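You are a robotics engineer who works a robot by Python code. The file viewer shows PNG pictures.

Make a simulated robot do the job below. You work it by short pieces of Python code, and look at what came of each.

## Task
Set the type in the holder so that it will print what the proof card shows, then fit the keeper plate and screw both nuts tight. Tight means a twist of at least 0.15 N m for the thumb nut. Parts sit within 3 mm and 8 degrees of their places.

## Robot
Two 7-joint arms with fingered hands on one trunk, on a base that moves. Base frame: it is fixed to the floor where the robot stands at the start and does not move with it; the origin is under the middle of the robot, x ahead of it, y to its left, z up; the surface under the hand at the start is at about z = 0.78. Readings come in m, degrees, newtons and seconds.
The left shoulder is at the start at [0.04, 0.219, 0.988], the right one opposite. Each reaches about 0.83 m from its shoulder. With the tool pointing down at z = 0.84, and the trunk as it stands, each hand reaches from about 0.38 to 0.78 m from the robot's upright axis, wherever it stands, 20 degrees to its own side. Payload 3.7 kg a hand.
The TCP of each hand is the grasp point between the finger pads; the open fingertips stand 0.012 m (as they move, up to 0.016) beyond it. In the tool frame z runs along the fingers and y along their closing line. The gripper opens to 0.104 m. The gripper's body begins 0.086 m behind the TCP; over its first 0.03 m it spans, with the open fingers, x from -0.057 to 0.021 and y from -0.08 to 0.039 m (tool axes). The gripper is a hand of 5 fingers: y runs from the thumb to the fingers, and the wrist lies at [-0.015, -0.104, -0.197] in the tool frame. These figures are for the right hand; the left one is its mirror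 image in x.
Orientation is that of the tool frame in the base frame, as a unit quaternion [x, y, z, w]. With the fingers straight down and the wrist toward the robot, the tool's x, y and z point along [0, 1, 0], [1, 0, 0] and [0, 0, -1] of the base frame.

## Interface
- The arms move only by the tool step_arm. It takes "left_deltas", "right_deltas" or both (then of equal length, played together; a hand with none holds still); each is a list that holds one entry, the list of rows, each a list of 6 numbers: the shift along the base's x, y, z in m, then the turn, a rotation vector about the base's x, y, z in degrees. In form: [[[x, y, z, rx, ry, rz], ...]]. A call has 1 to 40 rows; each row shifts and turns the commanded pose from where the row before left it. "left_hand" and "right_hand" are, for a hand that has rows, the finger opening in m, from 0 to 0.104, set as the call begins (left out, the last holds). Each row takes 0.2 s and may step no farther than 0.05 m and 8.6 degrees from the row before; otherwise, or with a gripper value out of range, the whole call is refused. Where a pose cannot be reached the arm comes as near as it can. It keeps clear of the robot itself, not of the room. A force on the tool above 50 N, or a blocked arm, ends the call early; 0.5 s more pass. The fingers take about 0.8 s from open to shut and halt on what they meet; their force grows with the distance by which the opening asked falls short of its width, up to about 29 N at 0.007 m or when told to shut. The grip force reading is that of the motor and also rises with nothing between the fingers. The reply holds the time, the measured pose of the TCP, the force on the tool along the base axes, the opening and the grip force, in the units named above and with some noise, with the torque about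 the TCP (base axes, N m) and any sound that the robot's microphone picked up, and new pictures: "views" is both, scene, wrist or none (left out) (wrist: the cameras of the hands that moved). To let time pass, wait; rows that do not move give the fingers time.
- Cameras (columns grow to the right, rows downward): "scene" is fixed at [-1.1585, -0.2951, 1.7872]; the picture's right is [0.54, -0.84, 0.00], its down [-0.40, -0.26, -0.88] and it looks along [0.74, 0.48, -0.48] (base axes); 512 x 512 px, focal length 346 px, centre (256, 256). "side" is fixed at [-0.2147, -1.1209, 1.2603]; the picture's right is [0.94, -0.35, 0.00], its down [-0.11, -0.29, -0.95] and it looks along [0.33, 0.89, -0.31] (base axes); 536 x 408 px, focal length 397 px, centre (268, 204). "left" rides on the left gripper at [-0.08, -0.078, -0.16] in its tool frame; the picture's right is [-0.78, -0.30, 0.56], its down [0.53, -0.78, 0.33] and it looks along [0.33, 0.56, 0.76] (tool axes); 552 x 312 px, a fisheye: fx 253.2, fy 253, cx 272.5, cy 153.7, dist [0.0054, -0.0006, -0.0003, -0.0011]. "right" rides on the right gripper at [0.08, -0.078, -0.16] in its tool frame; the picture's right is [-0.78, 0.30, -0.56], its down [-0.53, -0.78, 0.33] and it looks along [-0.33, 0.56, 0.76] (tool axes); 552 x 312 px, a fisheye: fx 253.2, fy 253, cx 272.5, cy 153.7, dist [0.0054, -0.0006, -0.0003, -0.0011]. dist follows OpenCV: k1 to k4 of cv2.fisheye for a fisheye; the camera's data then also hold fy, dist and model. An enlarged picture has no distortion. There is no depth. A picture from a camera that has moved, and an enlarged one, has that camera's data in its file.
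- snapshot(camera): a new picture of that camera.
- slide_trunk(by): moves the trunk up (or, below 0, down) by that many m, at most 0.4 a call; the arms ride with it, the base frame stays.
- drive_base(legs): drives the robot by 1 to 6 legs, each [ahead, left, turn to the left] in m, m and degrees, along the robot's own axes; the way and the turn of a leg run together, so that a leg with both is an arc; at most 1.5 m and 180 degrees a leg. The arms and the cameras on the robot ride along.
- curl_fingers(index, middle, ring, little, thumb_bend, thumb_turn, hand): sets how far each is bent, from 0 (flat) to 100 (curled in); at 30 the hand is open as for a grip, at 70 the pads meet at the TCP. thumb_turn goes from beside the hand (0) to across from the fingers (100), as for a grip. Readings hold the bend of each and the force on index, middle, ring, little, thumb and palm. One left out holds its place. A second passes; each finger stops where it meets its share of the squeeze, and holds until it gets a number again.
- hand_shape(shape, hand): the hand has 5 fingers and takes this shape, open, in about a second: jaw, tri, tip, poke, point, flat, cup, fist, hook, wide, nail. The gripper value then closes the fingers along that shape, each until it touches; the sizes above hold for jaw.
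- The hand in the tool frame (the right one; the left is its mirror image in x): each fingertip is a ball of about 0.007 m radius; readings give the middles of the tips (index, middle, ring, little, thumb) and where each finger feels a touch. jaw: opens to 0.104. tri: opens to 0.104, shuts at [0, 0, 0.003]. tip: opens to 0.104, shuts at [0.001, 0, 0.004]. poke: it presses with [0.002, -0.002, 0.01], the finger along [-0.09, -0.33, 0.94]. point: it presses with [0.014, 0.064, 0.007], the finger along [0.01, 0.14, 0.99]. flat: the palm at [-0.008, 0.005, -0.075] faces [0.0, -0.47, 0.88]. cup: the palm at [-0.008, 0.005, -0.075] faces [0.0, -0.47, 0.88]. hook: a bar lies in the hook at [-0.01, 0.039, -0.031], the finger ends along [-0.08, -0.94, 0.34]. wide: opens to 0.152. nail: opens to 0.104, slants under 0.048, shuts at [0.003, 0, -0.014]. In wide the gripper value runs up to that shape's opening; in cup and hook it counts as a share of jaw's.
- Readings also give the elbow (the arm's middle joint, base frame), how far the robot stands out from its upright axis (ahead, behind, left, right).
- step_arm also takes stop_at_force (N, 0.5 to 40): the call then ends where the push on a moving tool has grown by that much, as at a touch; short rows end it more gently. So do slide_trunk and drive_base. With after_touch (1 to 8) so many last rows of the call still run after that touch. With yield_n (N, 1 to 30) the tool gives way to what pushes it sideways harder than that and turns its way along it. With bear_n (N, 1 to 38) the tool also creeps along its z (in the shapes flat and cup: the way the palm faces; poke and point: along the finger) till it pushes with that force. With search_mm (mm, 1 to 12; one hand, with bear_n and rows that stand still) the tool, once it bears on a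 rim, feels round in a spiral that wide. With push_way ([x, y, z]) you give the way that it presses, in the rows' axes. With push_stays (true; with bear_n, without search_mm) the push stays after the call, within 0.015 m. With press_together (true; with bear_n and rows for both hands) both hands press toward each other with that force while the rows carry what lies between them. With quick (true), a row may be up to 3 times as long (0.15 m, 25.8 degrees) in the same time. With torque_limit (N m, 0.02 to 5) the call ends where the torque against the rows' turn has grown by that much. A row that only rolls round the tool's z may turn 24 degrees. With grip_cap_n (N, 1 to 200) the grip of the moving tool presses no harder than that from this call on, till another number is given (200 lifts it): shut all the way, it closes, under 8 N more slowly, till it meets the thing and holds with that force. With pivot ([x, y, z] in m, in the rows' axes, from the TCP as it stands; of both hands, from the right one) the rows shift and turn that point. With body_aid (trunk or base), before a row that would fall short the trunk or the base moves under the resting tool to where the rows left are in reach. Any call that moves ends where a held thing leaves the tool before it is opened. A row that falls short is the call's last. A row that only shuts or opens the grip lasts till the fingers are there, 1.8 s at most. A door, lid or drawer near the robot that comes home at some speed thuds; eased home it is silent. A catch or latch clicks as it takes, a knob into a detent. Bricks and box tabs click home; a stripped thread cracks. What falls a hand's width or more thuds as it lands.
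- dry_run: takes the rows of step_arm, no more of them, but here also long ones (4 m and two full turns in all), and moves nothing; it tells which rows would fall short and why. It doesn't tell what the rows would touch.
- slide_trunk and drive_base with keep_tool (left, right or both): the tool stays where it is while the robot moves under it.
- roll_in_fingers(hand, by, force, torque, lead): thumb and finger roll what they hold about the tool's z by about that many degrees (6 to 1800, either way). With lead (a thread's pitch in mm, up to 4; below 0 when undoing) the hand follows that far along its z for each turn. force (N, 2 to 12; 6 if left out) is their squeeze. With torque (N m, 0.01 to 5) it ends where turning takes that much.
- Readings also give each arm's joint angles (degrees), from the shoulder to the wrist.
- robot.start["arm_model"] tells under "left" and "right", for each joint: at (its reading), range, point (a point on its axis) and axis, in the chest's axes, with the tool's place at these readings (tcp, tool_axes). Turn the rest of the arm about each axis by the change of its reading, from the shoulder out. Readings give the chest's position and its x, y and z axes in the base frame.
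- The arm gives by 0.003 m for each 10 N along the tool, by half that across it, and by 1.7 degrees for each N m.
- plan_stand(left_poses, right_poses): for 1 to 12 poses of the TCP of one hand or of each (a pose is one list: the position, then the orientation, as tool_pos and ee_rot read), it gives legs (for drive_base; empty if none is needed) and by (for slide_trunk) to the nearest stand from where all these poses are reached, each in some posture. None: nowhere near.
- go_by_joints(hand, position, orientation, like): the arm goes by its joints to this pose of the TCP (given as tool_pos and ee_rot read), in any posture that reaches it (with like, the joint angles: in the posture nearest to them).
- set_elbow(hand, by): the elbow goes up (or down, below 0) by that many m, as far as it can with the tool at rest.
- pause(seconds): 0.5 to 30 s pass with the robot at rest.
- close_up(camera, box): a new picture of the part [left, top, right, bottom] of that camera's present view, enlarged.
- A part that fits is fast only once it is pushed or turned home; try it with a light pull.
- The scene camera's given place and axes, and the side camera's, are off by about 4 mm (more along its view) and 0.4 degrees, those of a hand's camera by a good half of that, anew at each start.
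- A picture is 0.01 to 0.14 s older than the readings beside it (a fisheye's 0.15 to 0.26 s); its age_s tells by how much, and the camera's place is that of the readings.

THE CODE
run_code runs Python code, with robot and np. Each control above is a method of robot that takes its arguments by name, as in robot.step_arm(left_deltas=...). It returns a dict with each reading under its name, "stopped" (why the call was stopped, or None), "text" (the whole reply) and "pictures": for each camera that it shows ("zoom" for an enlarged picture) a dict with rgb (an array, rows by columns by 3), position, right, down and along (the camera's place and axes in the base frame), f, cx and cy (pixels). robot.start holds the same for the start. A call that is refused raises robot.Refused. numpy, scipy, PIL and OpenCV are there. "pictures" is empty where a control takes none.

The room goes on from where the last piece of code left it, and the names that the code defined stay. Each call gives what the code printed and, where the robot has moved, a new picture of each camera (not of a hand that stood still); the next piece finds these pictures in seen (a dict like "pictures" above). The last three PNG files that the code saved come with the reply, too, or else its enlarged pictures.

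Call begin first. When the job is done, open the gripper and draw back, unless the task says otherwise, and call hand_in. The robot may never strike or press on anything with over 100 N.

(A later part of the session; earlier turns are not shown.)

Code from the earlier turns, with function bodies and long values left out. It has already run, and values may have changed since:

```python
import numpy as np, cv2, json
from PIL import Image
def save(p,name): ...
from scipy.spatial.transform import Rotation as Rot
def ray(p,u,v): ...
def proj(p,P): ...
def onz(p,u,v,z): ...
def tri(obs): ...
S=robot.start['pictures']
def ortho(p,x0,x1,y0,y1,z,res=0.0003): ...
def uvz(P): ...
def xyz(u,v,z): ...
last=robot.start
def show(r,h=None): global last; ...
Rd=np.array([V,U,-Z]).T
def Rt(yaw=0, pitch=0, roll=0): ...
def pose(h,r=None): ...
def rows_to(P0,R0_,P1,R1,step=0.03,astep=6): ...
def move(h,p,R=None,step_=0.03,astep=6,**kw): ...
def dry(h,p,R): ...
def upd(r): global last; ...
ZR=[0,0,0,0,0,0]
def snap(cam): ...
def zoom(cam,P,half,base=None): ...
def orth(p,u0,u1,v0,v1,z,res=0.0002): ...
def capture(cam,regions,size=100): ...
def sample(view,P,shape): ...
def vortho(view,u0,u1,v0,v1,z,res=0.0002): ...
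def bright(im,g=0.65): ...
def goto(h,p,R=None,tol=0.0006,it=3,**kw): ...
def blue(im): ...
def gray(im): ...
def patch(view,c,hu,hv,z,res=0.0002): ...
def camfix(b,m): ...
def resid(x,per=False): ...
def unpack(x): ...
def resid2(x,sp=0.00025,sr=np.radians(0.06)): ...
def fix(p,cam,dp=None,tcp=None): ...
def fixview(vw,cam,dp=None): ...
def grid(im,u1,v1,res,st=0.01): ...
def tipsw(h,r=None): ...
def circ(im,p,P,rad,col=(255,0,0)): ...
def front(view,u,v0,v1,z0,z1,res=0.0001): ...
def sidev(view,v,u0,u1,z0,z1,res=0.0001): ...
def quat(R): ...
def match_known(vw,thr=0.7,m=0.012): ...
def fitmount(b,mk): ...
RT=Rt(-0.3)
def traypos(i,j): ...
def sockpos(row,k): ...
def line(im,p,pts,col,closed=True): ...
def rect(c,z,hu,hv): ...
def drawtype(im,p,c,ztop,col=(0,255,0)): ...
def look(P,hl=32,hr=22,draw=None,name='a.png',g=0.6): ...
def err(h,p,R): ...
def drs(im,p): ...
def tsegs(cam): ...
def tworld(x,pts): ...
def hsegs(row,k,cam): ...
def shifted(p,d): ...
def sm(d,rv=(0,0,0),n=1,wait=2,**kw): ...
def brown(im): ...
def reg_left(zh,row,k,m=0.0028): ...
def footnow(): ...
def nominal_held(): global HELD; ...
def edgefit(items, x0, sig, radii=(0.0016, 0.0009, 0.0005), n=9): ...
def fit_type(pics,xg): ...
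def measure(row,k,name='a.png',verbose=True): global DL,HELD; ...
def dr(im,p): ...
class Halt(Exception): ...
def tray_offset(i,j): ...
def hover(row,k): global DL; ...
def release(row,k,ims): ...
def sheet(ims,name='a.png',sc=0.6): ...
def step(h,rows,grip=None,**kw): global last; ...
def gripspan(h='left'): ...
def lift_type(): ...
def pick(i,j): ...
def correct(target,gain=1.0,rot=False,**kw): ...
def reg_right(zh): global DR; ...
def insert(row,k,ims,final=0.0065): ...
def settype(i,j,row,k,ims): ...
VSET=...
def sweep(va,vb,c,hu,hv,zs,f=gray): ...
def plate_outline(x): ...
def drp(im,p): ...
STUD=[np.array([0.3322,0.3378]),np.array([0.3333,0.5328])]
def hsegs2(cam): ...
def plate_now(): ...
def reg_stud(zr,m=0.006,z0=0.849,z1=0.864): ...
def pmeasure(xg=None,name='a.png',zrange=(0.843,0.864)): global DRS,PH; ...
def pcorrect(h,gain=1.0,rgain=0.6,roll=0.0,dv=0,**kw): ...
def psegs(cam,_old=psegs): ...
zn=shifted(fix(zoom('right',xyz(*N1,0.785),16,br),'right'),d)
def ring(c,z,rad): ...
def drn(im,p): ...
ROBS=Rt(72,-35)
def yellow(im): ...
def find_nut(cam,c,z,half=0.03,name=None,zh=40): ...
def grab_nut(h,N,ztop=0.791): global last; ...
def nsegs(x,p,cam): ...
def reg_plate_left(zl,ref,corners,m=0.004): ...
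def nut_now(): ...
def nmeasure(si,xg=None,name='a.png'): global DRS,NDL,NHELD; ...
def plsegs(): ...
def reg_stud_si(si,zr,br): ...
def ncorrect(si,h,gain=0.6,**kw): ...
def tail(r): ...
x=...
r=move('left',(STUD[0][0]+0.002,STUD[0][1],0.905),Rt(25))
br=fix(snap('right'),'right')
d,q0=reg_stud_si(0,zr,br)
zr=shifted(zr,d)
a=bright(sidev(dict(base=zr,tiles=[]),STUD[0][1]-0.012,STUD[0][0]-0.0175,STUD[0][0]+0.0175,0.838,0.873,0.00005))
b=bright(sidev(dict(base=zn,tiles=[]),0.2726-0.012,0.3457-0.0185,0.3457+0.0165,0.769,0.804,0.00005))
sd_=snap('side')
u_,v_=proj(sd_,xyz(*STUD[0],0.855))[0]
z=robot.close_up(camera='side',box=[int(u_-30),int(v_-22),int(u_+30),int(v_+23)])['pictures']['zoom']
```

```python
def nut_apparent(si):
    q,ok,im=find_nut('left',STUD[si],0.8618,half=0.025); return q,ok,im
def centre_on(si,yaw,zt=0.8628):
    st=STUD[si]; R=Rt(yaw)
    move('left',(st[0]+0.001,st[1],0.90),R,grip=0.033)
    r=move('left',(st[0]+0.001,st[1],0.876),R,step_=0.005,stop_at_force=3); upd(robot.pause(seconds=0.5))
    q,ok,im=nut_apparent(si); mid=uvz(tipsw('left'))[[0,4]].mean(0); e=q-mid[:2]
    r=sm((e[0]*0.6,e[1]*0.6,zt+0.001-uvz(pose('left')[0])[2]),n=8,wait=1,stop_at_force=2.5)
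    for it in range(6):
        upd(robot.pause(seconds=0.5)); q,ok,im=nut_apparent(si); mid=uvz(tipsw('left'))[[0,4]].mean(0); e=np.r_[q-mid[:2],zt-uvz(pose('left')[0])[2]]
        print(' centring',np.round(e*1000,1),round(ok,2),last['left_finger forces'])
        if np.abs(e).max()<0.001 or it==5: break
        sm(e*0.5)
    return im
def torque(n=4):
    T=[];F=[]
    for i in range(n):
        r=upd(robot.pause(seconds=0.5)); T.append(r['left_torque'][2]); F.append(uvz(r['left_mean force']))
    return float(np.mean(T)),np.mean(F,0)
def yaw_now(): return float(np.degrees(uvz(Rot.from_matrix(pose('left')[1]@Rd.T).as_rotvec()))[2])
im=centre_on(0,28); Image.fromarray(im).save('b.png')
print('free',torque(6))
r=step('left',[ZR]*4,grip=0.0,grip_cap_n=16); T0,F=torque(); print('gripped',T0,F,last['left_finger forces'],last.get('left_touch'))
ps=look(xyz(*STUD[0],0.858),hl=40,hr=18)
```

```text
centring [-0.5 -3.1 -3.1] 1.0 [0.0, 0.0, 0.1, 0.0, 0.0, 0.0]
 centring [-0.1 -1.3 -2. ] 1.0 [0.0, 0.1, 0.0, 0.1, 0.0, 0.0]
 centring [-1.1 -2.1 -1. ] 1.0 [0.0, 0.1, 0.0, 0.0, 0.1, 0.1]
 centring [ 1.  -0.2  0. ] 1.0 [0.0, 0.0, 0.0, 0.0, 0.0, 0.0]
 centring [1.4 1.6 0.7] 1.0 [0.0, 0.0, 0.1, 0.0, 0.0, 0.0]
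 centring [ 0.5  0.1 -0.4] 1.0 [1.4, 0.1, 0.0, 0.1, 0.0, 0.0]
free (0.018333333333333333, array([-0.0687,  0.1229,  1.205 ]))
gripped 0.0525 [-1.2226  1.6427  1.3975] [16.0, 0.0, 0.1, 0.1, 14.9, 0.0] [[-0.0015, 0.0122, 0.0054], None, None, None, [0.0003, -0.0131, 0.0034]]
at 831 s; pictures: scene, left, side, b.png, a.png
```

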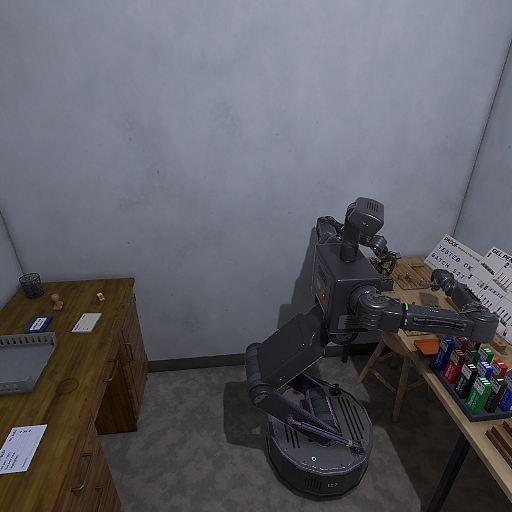

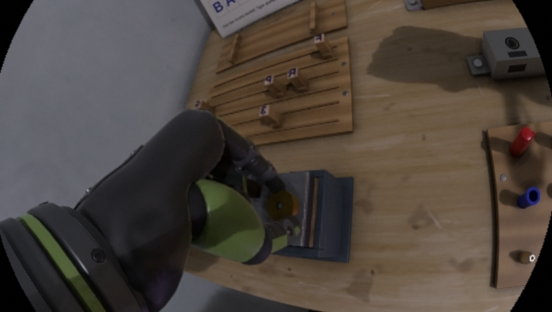

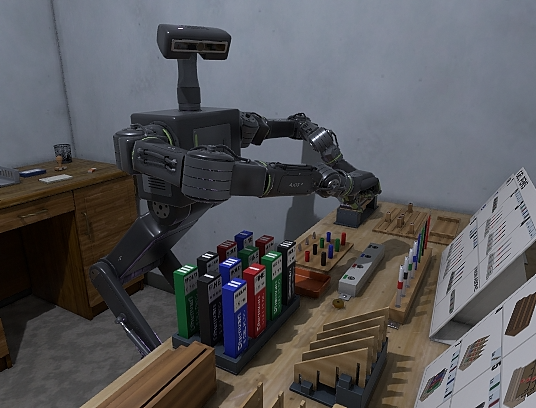

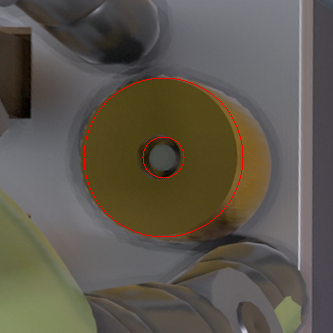

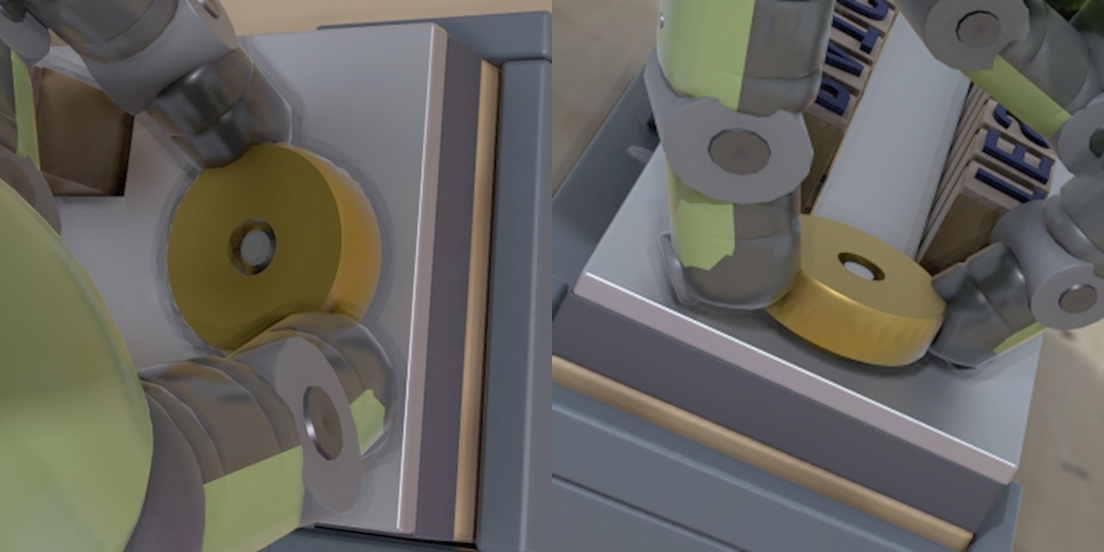

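```python
def turn_to(target,yaw_min,stepd=3.0,maxn=20):
    log=[]
    for i in range(maxn):
        if yaw_now()-stepd<yaw_min: print('end of swing'); break
        r=sm((0,0,0),(0,0,-stepd),n=2,wait=1); T,F=torque(3)
        t_=last.get('left_touch'); print('yaw',round(yaw_now(),1),'Tz',round(T,3),'F',np.round(F,1),'ff',last['left_finger forces'],'tips x',last['left_fingertips'][0][0],last['left_fingertips'][4][0],'touch',t_[0] if t_ else None,t_[4] if t_ else None,[l for l in r['text'].split('\n') if 'sound' in l or 'crack' in l])
        log.append(T)
        if T>=target or r['stopped'] or gripspan()<0.015: break
    return log
sm((0,0.0003,0.0008)); print(torque())
log=turn_to(0.23,-15)
```

```text
(0.052500000000000005, array([-0.4735,  0.5442,  0.0375]))
yaw 25.1 Tz 0.077 F [-0.5  0.8 -0.7] ff [14.8, 0.0, 0.1, 0.0, 14.7, 0.1] tips x -0.0013 -0.0021 touch [-0.0021, 0.0118, 0.0038] [-0.0016, -0.0125, 0.0033] []
yaw 22.5 Tz 0.07 F [-0.2 -0.7 -0.9] ff [14.9, 0.0, 0.0, 0.1, 15.5, 0.0] tips x 0.0002 -0.0021 touch [-0.0008, 0.0097, 0.0039] [-0.0007, -0.0132, 0.0026] []
yaw 19.5 Tz 0.07 F [ 0.1 -3.  -0.9] ff [13.2, 0.1, 0.0, 0.0, 15.8, 0.1] tips x 0.0002 -0.0009 touch [0.0004, 0.011, 0.0041] [-0.0007, -0.0127, 0.0031] []
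yaw 16.5 Tz 0.07 F [-0.1 -5.4 -0.9] ff [13.3, 0.0, 0.0, 0.0, 16.6, 0.0] tips x 0.0002 -0.0009 touch [0.0008, 0.0111, 0.0044] [0.0008, -0.0145, 0.0024] []
yaw 13.4 Tz 0.117 F [ 0.5 -5.3 -0.4] ff [13.8, 0.0, 0.0, 0.0, 16.1, 0.0] tips x 0.0002 -0.0009 touch [-0.0001, 0.0108, 0.004] [0.0009, -0.0137, 0.0044] []
yaw 10.6 Tz 0.127 F [ 0.1 -6.   0. ] ff [13.4, 0.1, 0.0, 0.0, 16.7, 0.0] tips x 0.0002 -0.0009 touch [0.0001, 0.0097, 0.0041] [0.0003, -0.0139, 0.0024] []
yaw 7.4 Tz 0.16 F [ 0.2 -7.2 -0. ] ff [14.4, 0.0, 0.0, 0.0, 17.6, 0.0] tips x 0.0003 -0.0009 touch [-0.0002, 0.0104, 0.0043] [0.0012, -0.0147, 0.0029] []
yaw 4.7 Tz 0.187 F [-0.6 -7.1 -0.4] ff [14.1, 0.0, 0.0, 0.1, 17.7, 0.1] tips x 0.0003 0.0004 touch [-0.0005, 0.0099, 0.004] [0.0018, -0.0143, 0.0018] []
yaw 1.5 Tz 0.17 F [-0.5 -7.7  0.1] ff [14.7, 0.0, 0.1, 0.1, 17.8, 0.1] tips x -0.0014 0.0004 touch [-0.0004, 0.0102, 0.004] [0.0026, -0.0142, 0.0028] []
yaw -1.6 Tz 0.18 F [-0.5 -6.8 -0.6] ff [14.5, 0.0, 0.0, 0.0, 17.2, 0.0] tips x -0.0014 0.0004 touch [-0.0002, 0.0096, 0.0039] [0.0023, -0.0137, 0.0029] []
yaw -4.6 Tz 0.183 F [-0.2 -7.6 -0.2] ff [15.4, 0.1, 0.0, 0.1, 17.4, 0.0] tips x -0.0014 0.0004 touch [-0.0001, 0.0115, 0.0047] [0.0009, -0.0141, 0.0029] []
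yaw -7.6 Tz 0.053 F [ 0.4 -2.3 -0.1] ff [16.2, 0.1, 0.0, 0.0, 15.7, 0.1] tips x -0.0003 0.002 touch [-0.0001, 0.0108, 0.0038] [0.0025, -0.0133, 0.0029] []
yaw -10.5 Tz -0.017 F [ 0.4 -0.9 -0.5] ff [15.8, 0.0, 0.0, 0.0, 15.3, 0.1] tips x -0.0003 0.0017 touch [0.0, 0.0113, 0.0037] [0.0006, -0.0125, 0.0031] []
yaw -13.5 Tz 0.01 F [0.4 0.4 0.6] ff [15.5, 0.0, 0.0, 0.1, 15.0, 0.0] tips x -0.0021 -0.0013 touch [-0.0008, 0.011, 0.0043] [-0.0006, -0.0128, 0.0027] []
end of swing
at 865 s; pictures: scene, left, side
```

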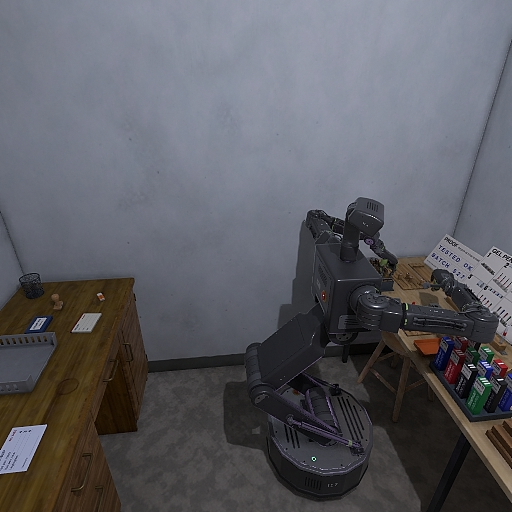

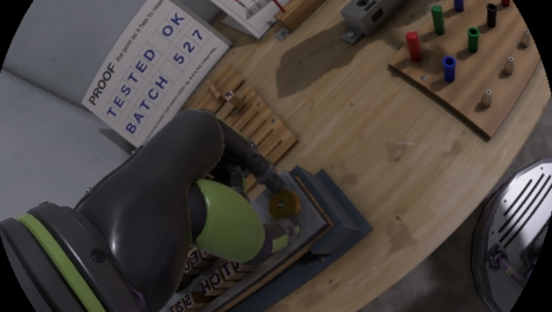

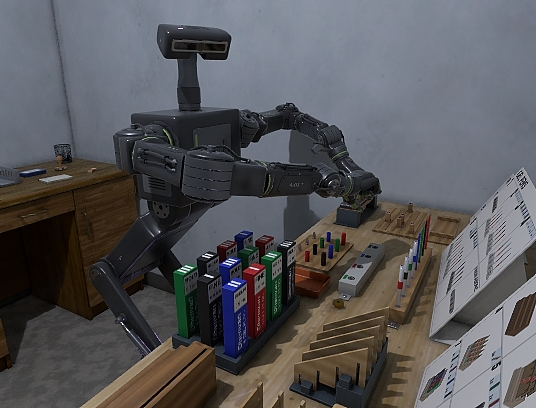

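```python
print(last['text'][-300:])
SOUNDS=[]
def note_extra(r):
    ex=[l for l in r['text'].split('\n') if not l.startswith(('left_','right_','trunk','robot x','stands','chest','t:','stopped'))]
    if ex: SOUNDS.append((r.get('t'),ex)); print('   extra:',ex)
def upd(r):
    global last
    last={**last,**r}; note_extra(r); return r
def step(h,rows,grip=None,**kw):
    a={h+'_deltas':[rows]}
    if grip is not None: a[h+'_hand']=float(grip)
    r=upd(robot.step_arm(**a,**kw))
    if r['stopped']: print('  [stop]',r['stopped'][:60] if 'as was asked' in r['stopped'] else r['stopped'])
    return r
step('left',[ZR]*3,grip=0.033); sm((0,0,0.045),n=5,wait=1)
RLOW=Rt(72,-58); print(dry('right',(0.44,0.15,0.925),RLOW)[:200])
r=move('right',(0.44,0.15,0.925),RLOW,step_=0.01,astep=3,stop_at_force=4); upd(robot.pause(seconds=0.6)); show(r,'right')
br=fix(snap('right'),'right'); print(uvz(br['position']),proj(br,xyz(*STUD[0],0.855)))
zr=fix(zoom('right',xyz(*STUD[0],0.855),22,br),'right')
a=bright(sidev(dict(base=zr,tiles=[]),STUD[0][1]-0.012,STUD[0][0]-0.032,STUD[0][0]+0.032,0.835,0.875,0.00005)); Image.fromarray(a).save('a.png')
```

```text
ight_elbow: [-0.0755, -0.423, 1.0838]
trunk travel left (down, up): [-0.325, 0.147]
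robot x, y, heading: [-0.038, 0.0437, -51.3]
stands out: [0.549, 0.387, 0.606, 0.382]
chest position: [-0.0382, 0.0437, 1.0881]
chest axes: [[0.6246, -0.781, -0.0013], [0.781, 0.6246, -0.0018], [0.0022, 0.0001, 1.0]]
   extra: ["left joints allow a turn about the tool's z of: [200.0, -130.0]"]
   extra: ["left joints allow a turn about the tool's z of: [200.0, -70.0]"]
every row is in reach
right fingertips at the last pose, as now bent (base frame): [[0.411, -0.235, 0.942], [0.361, -0.265, 0.947], [0.359, -0.283, 0.948], [0.358, -0.296, 0.951], [0.388, -0.244, 0.90
   extra: ["right joints allow a turn about the tool's z of: [0.0, -160.0]", 'the right forearm leant on something, up to 32 N', 'stops so far: 1']
  [stop] stopped in row 6 (right hand): the arm was blocked (forearm on something outside); the commanded pose is now the measured one
   extra: ['stops so far: 1']
t 870.0 stopped stopped in row 6 (right hand): the arm was blocked (forearm on something outside); the commanded pose is now the measured one
right uvz [0.4404 0.1397 0.93  ] q [0.511, 0.763, 0.326, 0.224] F [-0.5142 -0.6128  0.9   ] w 0.0309 g 0.1 elbow [ 0.2538 -0.3304  0.9907] J [70.8, 22.6, -82.1, 92.7, 105.5, -8.7, -33.7]
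[0.3069 0.0003 0.9828] [[119.4719 125.0315]]
at 871 s; pictures: scene, right, left, side, a.png
```

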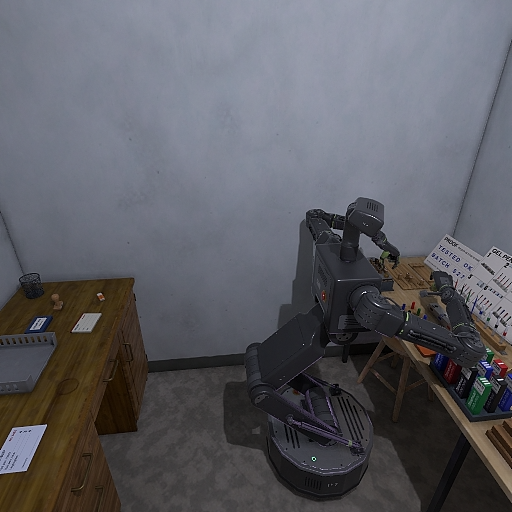

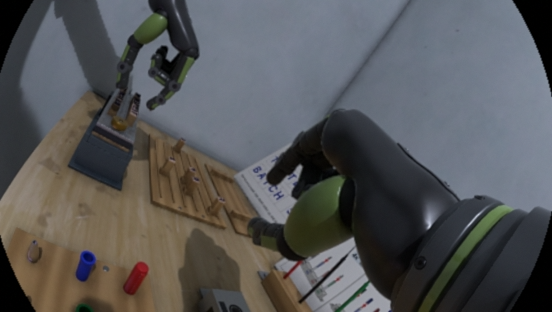

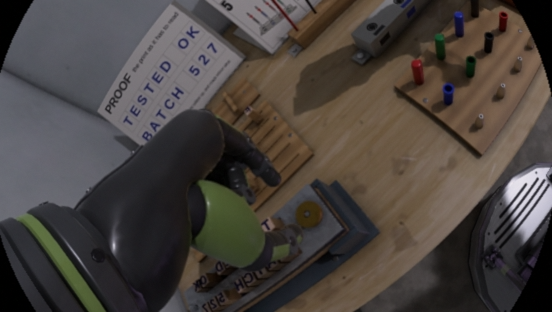

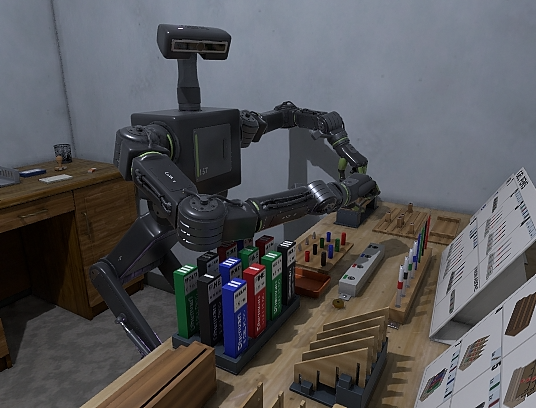

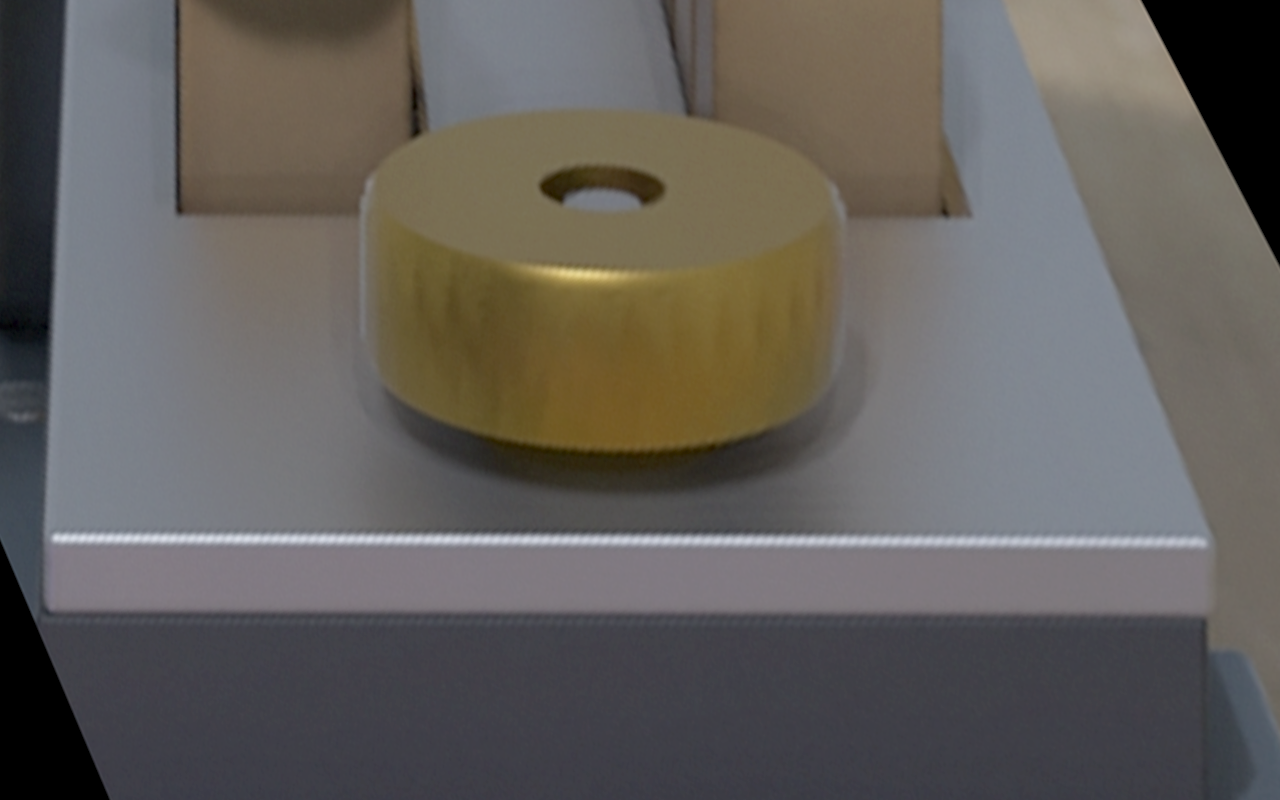

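```python
r=upd(robot.set_elbow(hand='right',by=0.06)); show(r,'right')
r=move('right',(0.44,0.13,0.94),ROBS,step_=0.01,astep=3); show(r,'right')
upd(robot.pause(seconds=0.6))
now=snap('side'); z=robot.close_up(camera='side',box=[160,215,340,385])['pictures']['zoom']; save(z,'b.png')
a=S['side']['rgb'][200:400,150:350]; b=now['rgb'][200:400,150:350]
d=np.clip(np.abs(a.astype(int)-b.astype(int))*3,0,255).astype(np.uint8)
Image.fromarray(cv2.resize(np.hstack([a,b,d]),None,fx=2.4,fy=2.4,interpolation=cv2.INTER_CUBIC)).save('a.png')
```

```text
extra: ['right hand out of reach, approached as far as the arm can: row 1', 'stops so far: 1']
t 871.7 stopped None
right uvz [0.4398 0.1392 0.9303] q [0.511, 0.763, 0.327, 0.223] F [ 0.4103  0.1779 -0.5   ] w 0.0309 g 0.1 elbow [ 0.2621 -0.3379  1.0151] J [76.2, 23.0, -89.4, 92.7, 133.2, -4.0, -56.8]
   extra: ["right joints allow a turn about the tool's z of: [30.0, -150.0]", 'stops so far: 1']
t 872.9 stopped None
right uvz [0.4413 0.1322 0.9378] q [0.531, 0.791, 0.251, 0.17] F [-0.0643 -0.0766  0.8   ] w 0.0309 g 0.0 elbow [ 0.2758 -0.3247  1.1136] J [96.3, 20.4, -107.0, 92.9, 139.3, -3.5, -44.9]
   extra: ['stops so far: 1']
at 874 s; pictures: scene, right, side, b.png, a.png
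```

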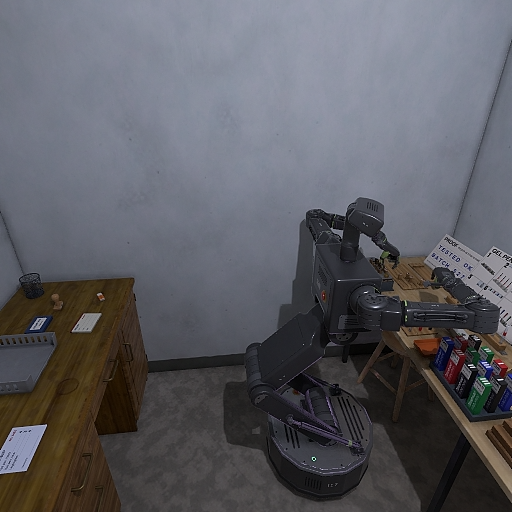

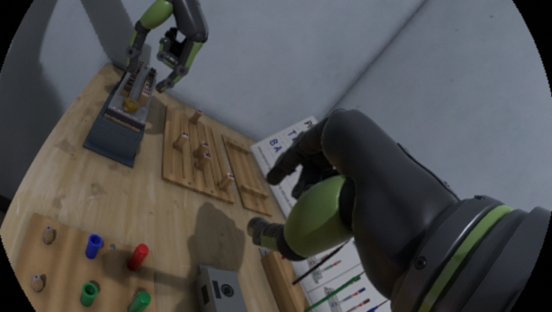

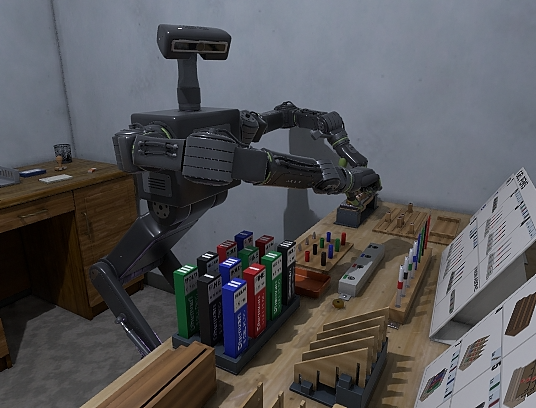

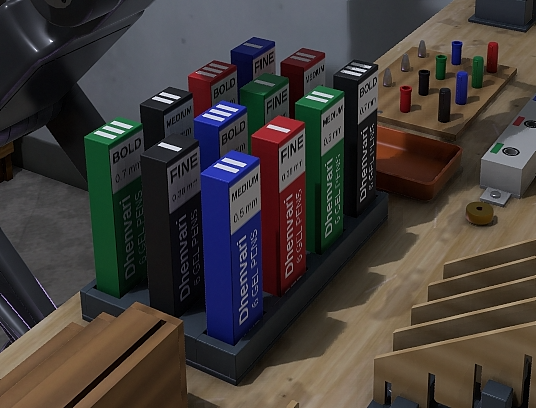

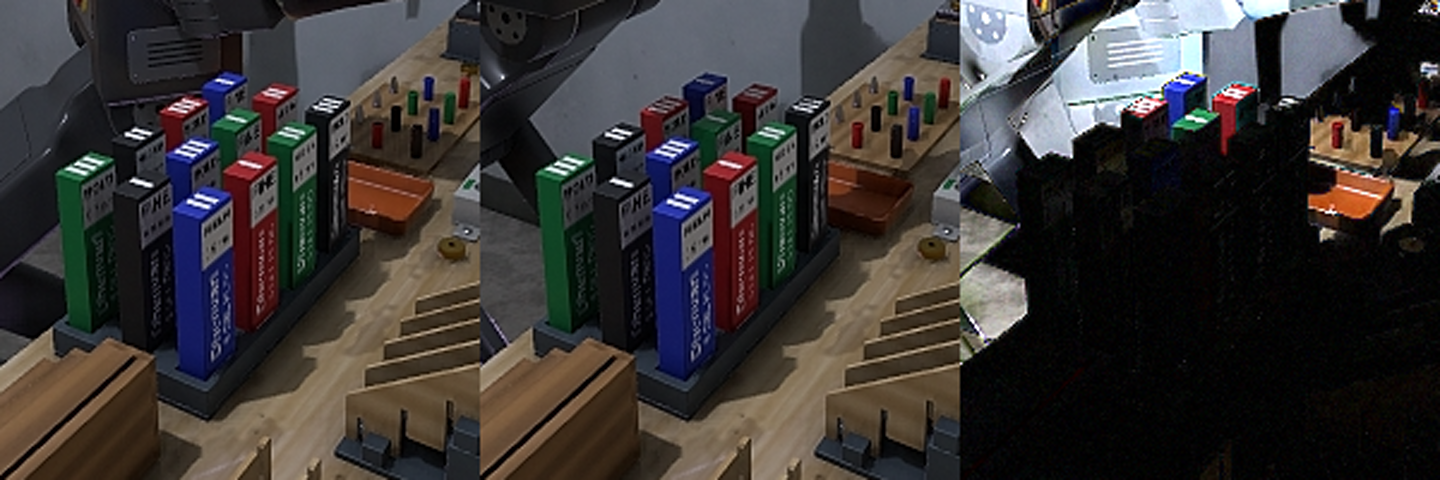

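```python
a=sidev(dict(base=zr,tiles=[]),STUD[0][1]-0.012,STUD[0][0]-0.016,STUD[0][0]+0.012,0.846,0.858,0.00002)
e=np.clip((a.astype(float)/110)**0.7*255,0,255).astype(np.uint8)
yv=np.clip((yellow(a)+0.15)*255,0,255).astype(np.uint8)
Image.fromarray(np.vstack([e,np.dstack([yv]*3)])).save('a.png'); print(zr['f'])
```

```text
2036.0
at 874 s; pictures: a.png
```

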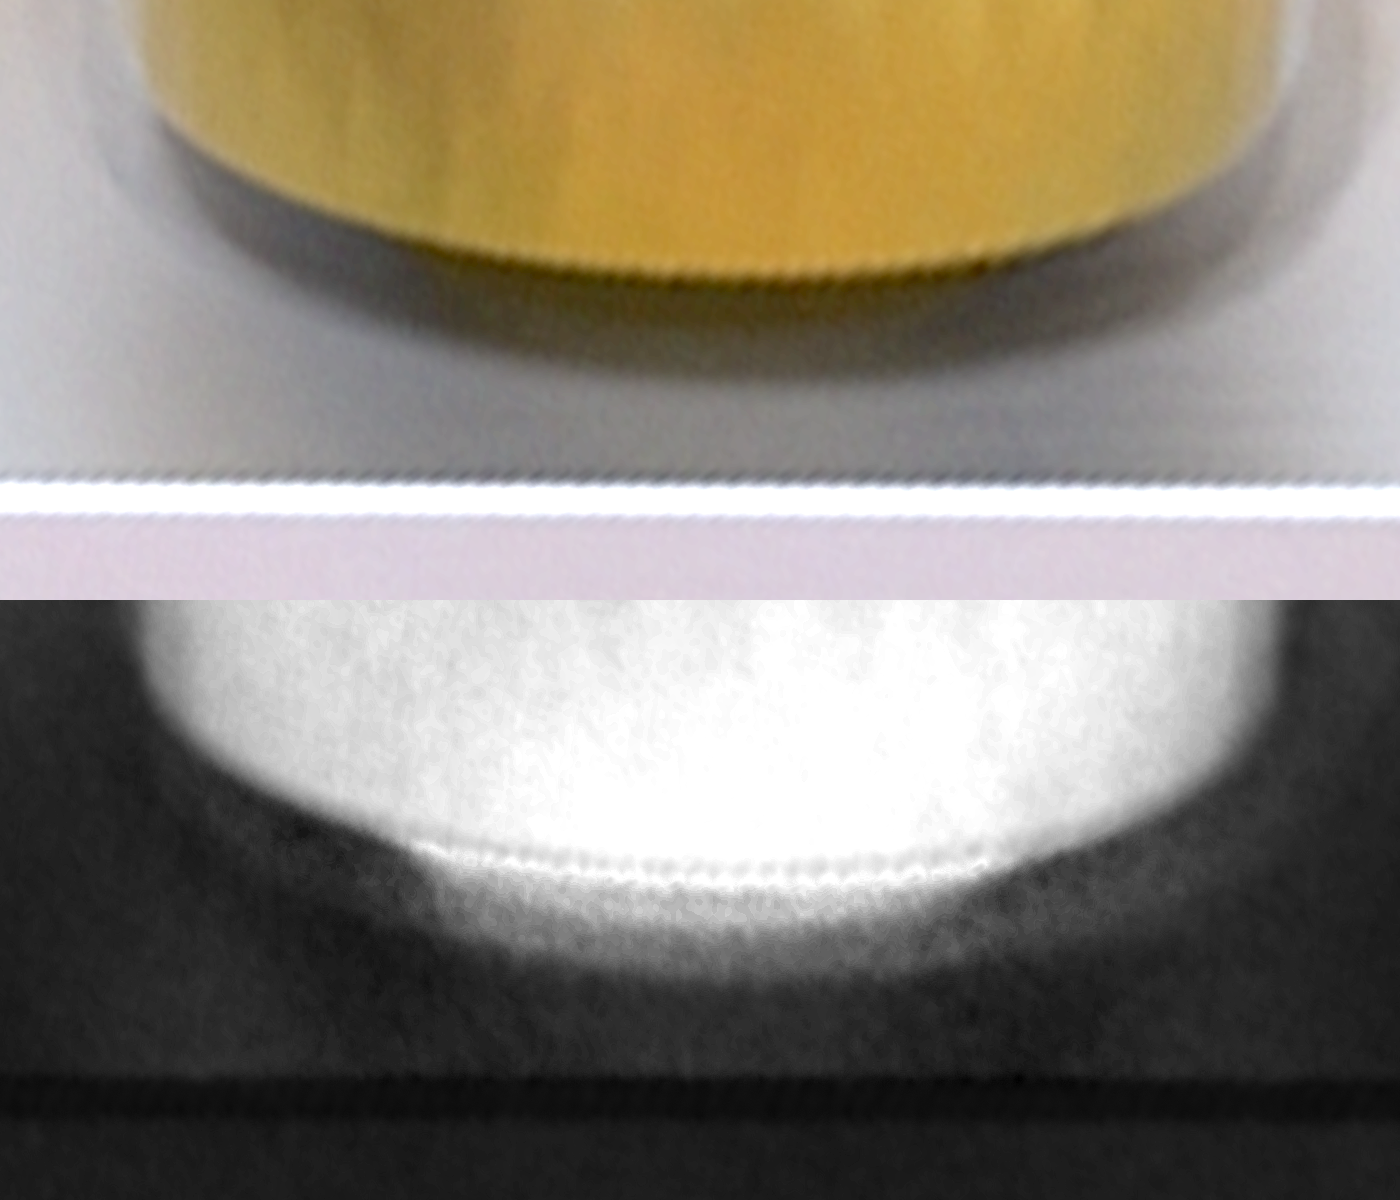

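```python
def note_extra(r):
    ex=[l for l in r['text'].split('\n') if not l.startswith(('left_','right_','trunk','robot x','stands','chest','t:','stopped','stops so far','left joints allow','right joints allow'))]
    if ex: SOUNDS.append((r.get('t'),ex)); print('   extra:',ex)
def turn_to(target,yaw_min,stepd=3.0,maxn=20,sgn=-1):
    log=[]; F=np.zeros(3)
    for i in range(maxn):
        if yaw_now()-stepd<yaw_min: print('end of swing'); break
        d=np.clip(F*0.00015,-0.0006,0.0006)
        r=sm(d,(0,0,sgn*stepd),n=2,wait=0); T1=r['left_torque'][2]; T,F=torque(2)
        t_=last.get('left_touch'); print('yaw',round(yaw_now(),1),'Tz',T1,round(T,3),'F',np.round(F,1),'ff',last['left_finger forces'],'touch',t_[0] if t_ else None,t_[4] if t_ else None)
        log.append(T)
        if T>=target or r['stopped'] or gripspan()<0.015: break
    return log
im=centre_on(0,28,zt=0.8633)
print('free',torque(4))
r=step('left',[ZR]*4,grip=0.0,grip_cap_n=16); T0,F=torque(); print('gripped',T0,F,last['left_finger forces'],last.get('left_touch'))
log=turn_to(0.17,-15)
```

```text
centring [ 0.9 -0.2 -1.9] 1.0 [0.0, 0.0, 0.1, 0.0, 0.0, 0.0]
 centring [-0.5  0.5  0.3] 1.0 [0.0, 0.1, 0.0, 0.1, 0.1, 0.0]
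free (-0.0075, array([-0.1032,  0.1454, -0.0825]))
gripped -0.0675 [ 2.3732 -0.6566  0.115 ] [15.5, 0.1, 0.0, 0.0, 13.6, 0.0] [[-0.0004, 0.0112, 0.0036], None, None, None, [-0.0016, -0.0134, 0.0028]]
yaw 25.1 Tz -0.05 -0.055 F [ 1.  -1.8  0.9] ff [15.1, 0.0, 0.0, 0.0, 14.9, 0.1] touch [-0.0002, 0.0111, 0.0032] [-0.0026, -0.0127, 0.0028]
yaw 22.2 Tz -0.02 0.0 F [ 0.5 -0.3  0.5] ff [15.4, 0.0, 0.1, 0.1, 15.2, 0.0] touch [-0.0003, 0.0111, 0.0044] [-0.0027, -0.0135, 0.0023]
yaw 18.9 Tz 0.04 0.055 F [-1.2 -0.   0.7] ff [14.8, 0.0, 0.1, 0.0, 14.8, 0.0] touch [0.0006, 0.0107, 0.004] [-0.0023, -0.0134, 0.0011]
yaw 16.3 Tz 0.09 0.11 F [0.6 0.2 0.8] ff [15.6, 0.1, 0.0, 0.0, 15.0, 0.1] touch [0.0, 0.0107, 0.0038] [-0.0021, -0.0133, 0.0022]
yaw 13.4 Tz 0.09 0.125 F [1.  0.2 0.7] ff [15.7, 0.0, 0.0, 0.0, 14.8, 0.0] touch [-0.0006, 0.0114, 0.0035] [-0.0007, -0.0118, 0.0018]
yaw 10.6 Tz 0.16 0.175 F [0.6 0.1 0.1] ff [16.3, 0.1, 0.1, 0.0, 15.7, 0.1] touch [-0.0012, 0.0117, 0.0047] [-0.0003, -0.013, 0.0016]
at 897 s; pictures: scene, left, side, 1806_zoom.png, 1810_zoom.png, 1814_zoom.png
```

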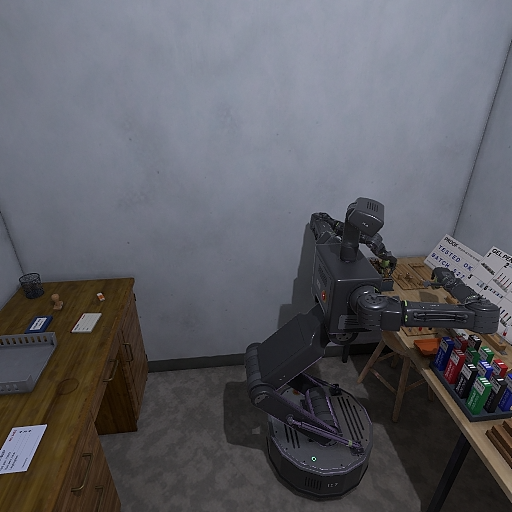

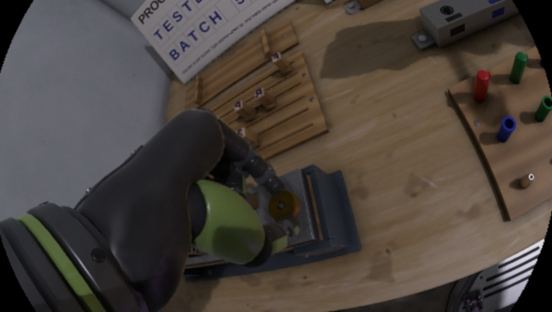

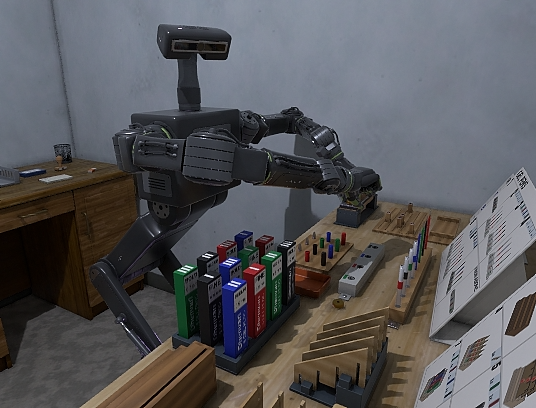

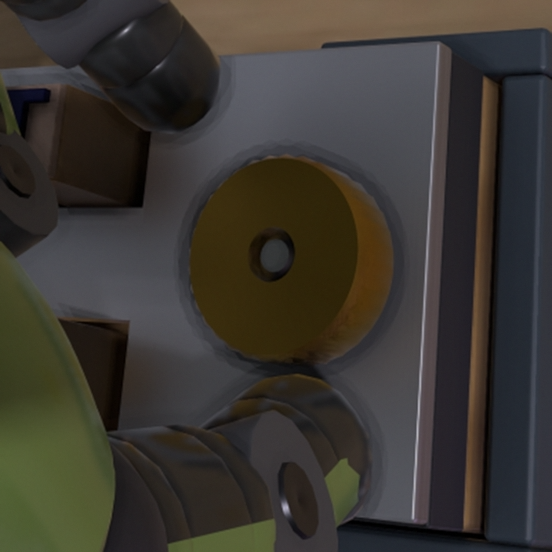

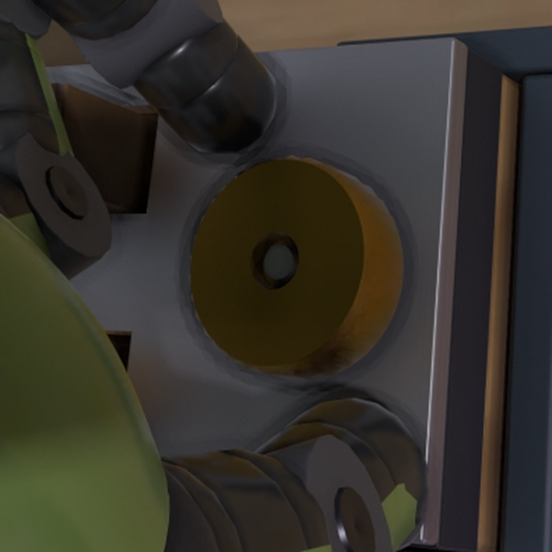

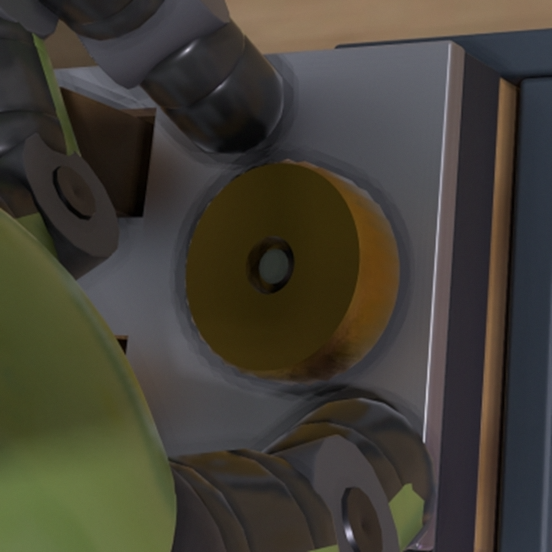

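```python
log=turn_to(0.225,-8,stepd=2.5); print(torque(6))
```

```text
yaw 7.9 Tz 0.14 0.175 F [ 1.1 -0.1 -0.3] ff [16.2, 0.0, 0.0, 0.0, 15.5, 0.1] touch [-0.0013, 0.0115, 0.0043] [0.0016, -0.0124, 0.0018]
yaw 5.5 Tz 0.21 0.17 F [ 0.4 -0.6  0.5] ff [16.6, 0.0, 0.0, 0.0, 16.1, 0.0] touch [-0.0016, 0.0107, 0.0029] [0.001, -0.013, 0.0021]
yaw 3.1 Tz 0.15 0.14 F [1. 1. 1.] ff [16.5, 0.0, 0.0, 0.1, 15.3, 0.0] touch [-0.0015, 0.0115, 0.0041] [0.0002, -0.0129, 0.0017]
yaw 0.2 Tz 0.17 0.175 F [-1.1  1.4  0. ] ff [14.7, 0.0, 0.0, 0.0, 15.7, 0.0] touch [-0.0006, 0.0112, 0.0046] [0.0002, -0.0135, 0.0018]
yaw -2.2 Tz 0.17 0.07 F [-1.3 -3.3  0.2] ff [13.7, 0.0, 0.0, 0.1, 15.2, 0.0] touch [0.001, 0.0101, 0.0043] [0.0014, -0.0141, 0.0026]
yaw -5.0 Tz 0.09 0.1 F [-0.6 -4.3 -1.3] ff [14.3, 0.0, 0.0, 0.0, 15.0, 0.1] touch [-0.0018, 0.0101, 0.0044] [-0.0001, -0.0132, 0.0029]
yaw -7.1 Tz 0.06 0.04 F [ 0.4 -2.7 -0.1] ff [14.7, 0.0, 0.0, 0.1, 14.5, 0.0] touch [-0.0015, 0.0106, 0.0041] [-0.0002, -0.0124, 0.0025]
end of swing
(0.049999999999999996, array([ 0.2983, -2.5978,  0.0133]))
at 912 s; pictures: scene, left, side
```

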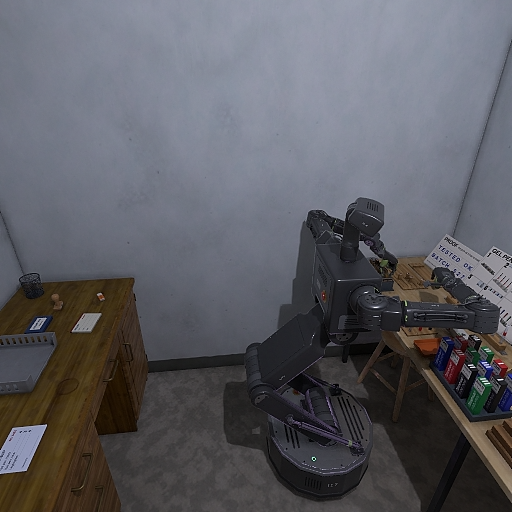

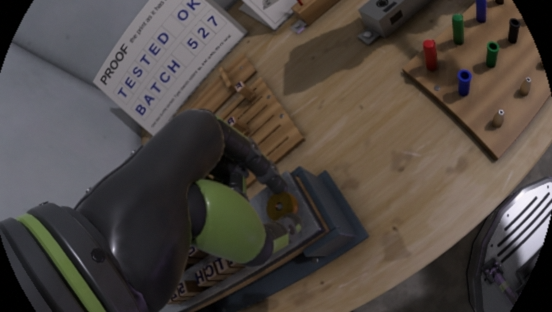

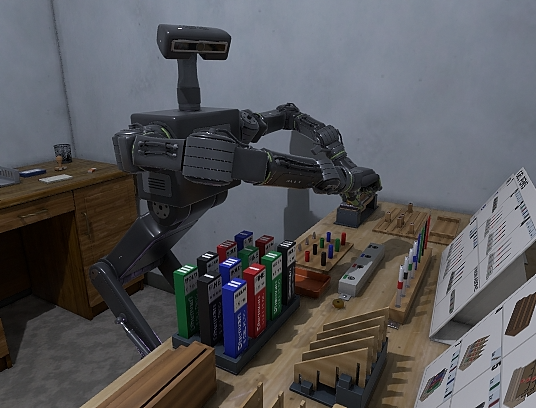

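```python
step('left',[ZR]*3,grip=0.033); sm((0,0,0.02),n=4,wait=0)
im=centre_on(0,25,zt=0.863)
print('free',torque(4))
r=step('left',[ZR]*4,grip=0.0,grip_cap_n=27); T0,F=torque(); print('gripped',T0,F,last['left_finger forces'],last.get('left_touch'))
log=turn_to(0.24,0,stepd=2.5); print(torque(6))
```

```text
centring [-0.8  3.6 -0.8] 1.0 [0.0, 0.0, 0.0, 0.0, 0.1, 0.1]
 centring [ 1.6 -0.7  1.4] 0.99 [0.1, 0.0, 0.0, 0.1, 0.1, 0.0]
 centring [ 0.5 -1.3 -1.1] 1.0 [0.0, 0.1, 0.1, 0.0, 0.1, 0.1]
 centring [ 0.8 -1.4 -0.7] 1.0 [0.1, 0.0, 0.0, 0.0, 0.0, 0.0]
 centring [-0.2  1.8  0. ] 1.0 [0.1, 0.1, 0.1, 0.0, 0.1, 0.0]
 centring [-0.2  1.8  0. ] 1.0 [0.1, 0.0, 0.0, 0.0, 0.0, 0.0]
free (0.01, array([ 0.1183, -0.1352,  0.0575]))
gripped 0.012499999999999999 [ 1.0484 -3.3633 -0.2025] [25.0, 0.1, 0.0, 0.1, 25.3, 0.1] [[-0.0008, 0.0116, 0.0042], None, None, None, [0.0001, -0.0121, 0.0022]]
yaw 22.8 Tz 0.05 0.055 F [ 1.3 -2.5  0.1] ff [25.0, 0.0, 0.1, 0.0, 25.0, 0.0] touch [-0.0003, 0.0119, 0.005] [-0.0005, -0.0124, 0.0035]
yaw 20.3 Tz 0.11 0.09 F [ 1.3 -2.6  0.2] ff [24.5, 0.0, 0.0, 0.1, 25.1, 0.0] touch [0.0003, 0.0113, 0.0038] [-0.0006, -0.0118, 0.0035]
yaw 17.7 Tz 0.17 0.135 F [ 0.8 -3.7  0.1] ff [24.2, 0.0, 0.0, 0.0, 26.0, 0.0] touch [0.0001, 0.0129, 0.0032] [0.0006, -0.013, 0.0033]
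yaw 15.4 Tz 0.18 0.2 F [ 1.  -3.  -0.1] ff [24.5, 0.1, 0.0, 0.0, 25.6, 0.0] touch [0.0, 0.0121, 0.0048] [0.0018, -0.0128, 0.0023]
yaw 13.0 Tz 0.18 0.205 F [ 1.  -3.3 -0. ] ff [24.6, 0.1, 0.0, 0.0, 25.8, 0.1] touch [-0.0001, 0.0113, 0.0041] [0.0021, -0.0121, 0.0024]
yaw 9.8 Tz 0.1 0.065 F [ -8.  -12.9   1.7] ff [0.0, 0.0, 0.0, 0.0, 32.8, 0.0] touch None [0.002, -0.0066, -0.0023]
(0.08333333333333333, array([ -8.3938, -12.4095,   2.2633]))
at 947 s; pictures: scene, left, side, 1893_zoom.png, 1897_zoom.png, 1901_zoom.png
```

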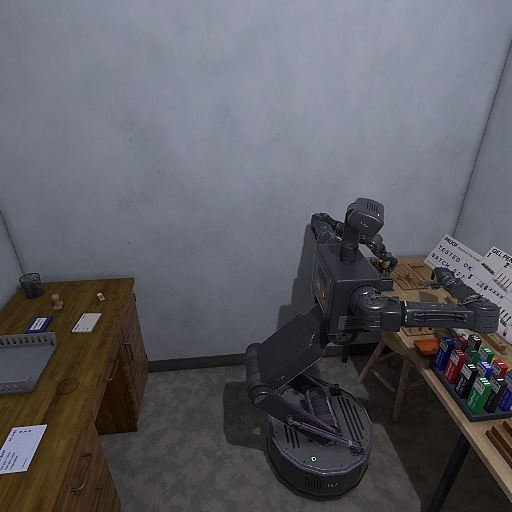

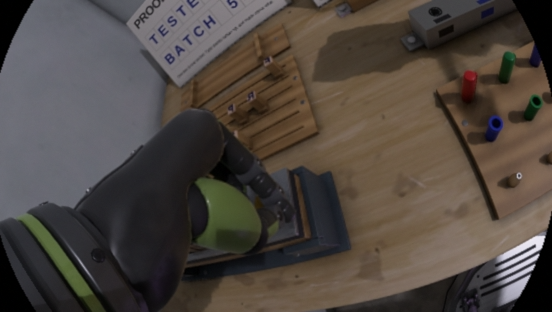

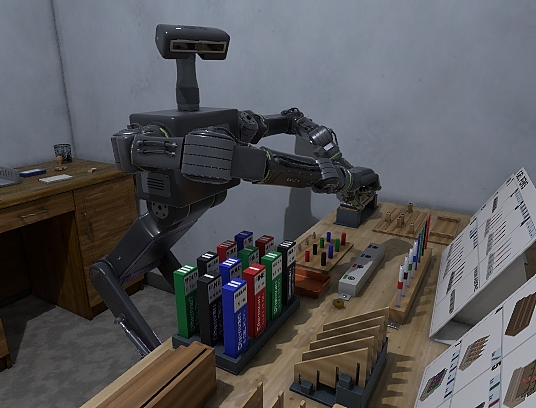

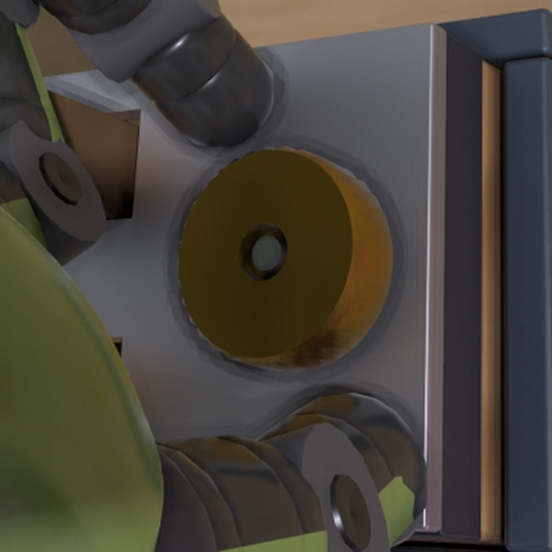

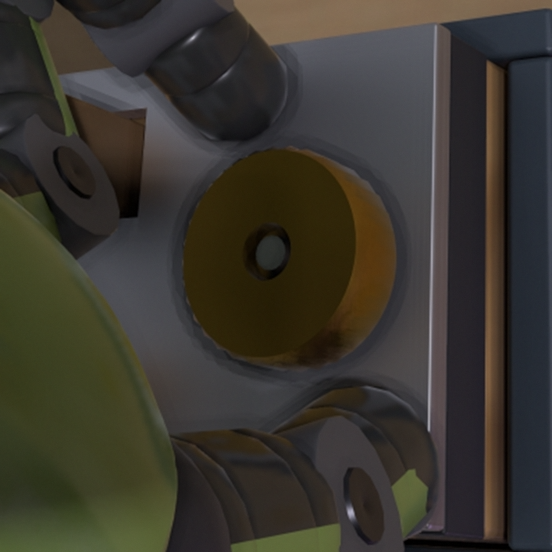

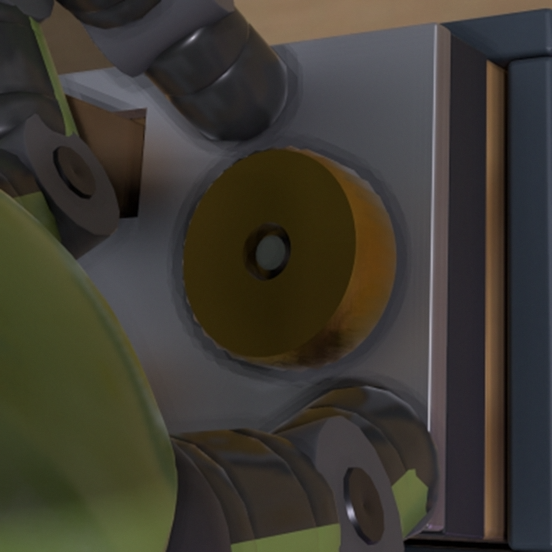

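```python
r=step('left',[ZR]*4,grip=0.034,grip_cap_n=6); T,F=torque(2); print(T,F,last['left_finger forces'],last['left_fingertips'])
sm((0,0,0.05),n=6,wait=1)
move('left',(0.40,0.49,0.95),RT,step_=0.02); upd(robot.pause(seconds=0.8))
VW3=fixview(capture('left',[(0.29,0.38,0.31,0.56,0.86)]),'left')
Image.fromarray(np.vstack([bright(vortho(VSET,0.29,0.375,0.30,0.57,0.8695)),bright(vortho(VW3,0.29,0.375,0.30,0.57,0.8695))])).save('a.png')
```

```text
-0.015 [ 0.101  -0.2218 -0.285 ] [0.1, 0.1, 0.0, 0.0, 0.0, 0.1] [[0.0001, 0.0236, 0.004], [0.0085, -0.0035, -0.0466], [0.0241, -0.0075, -0.0545], [0.0355, -0.0082, -0.0616], [-0.0003, -0.0254, 0.0024]]
at 955 s; pictures: scene, left, side, a.png
```

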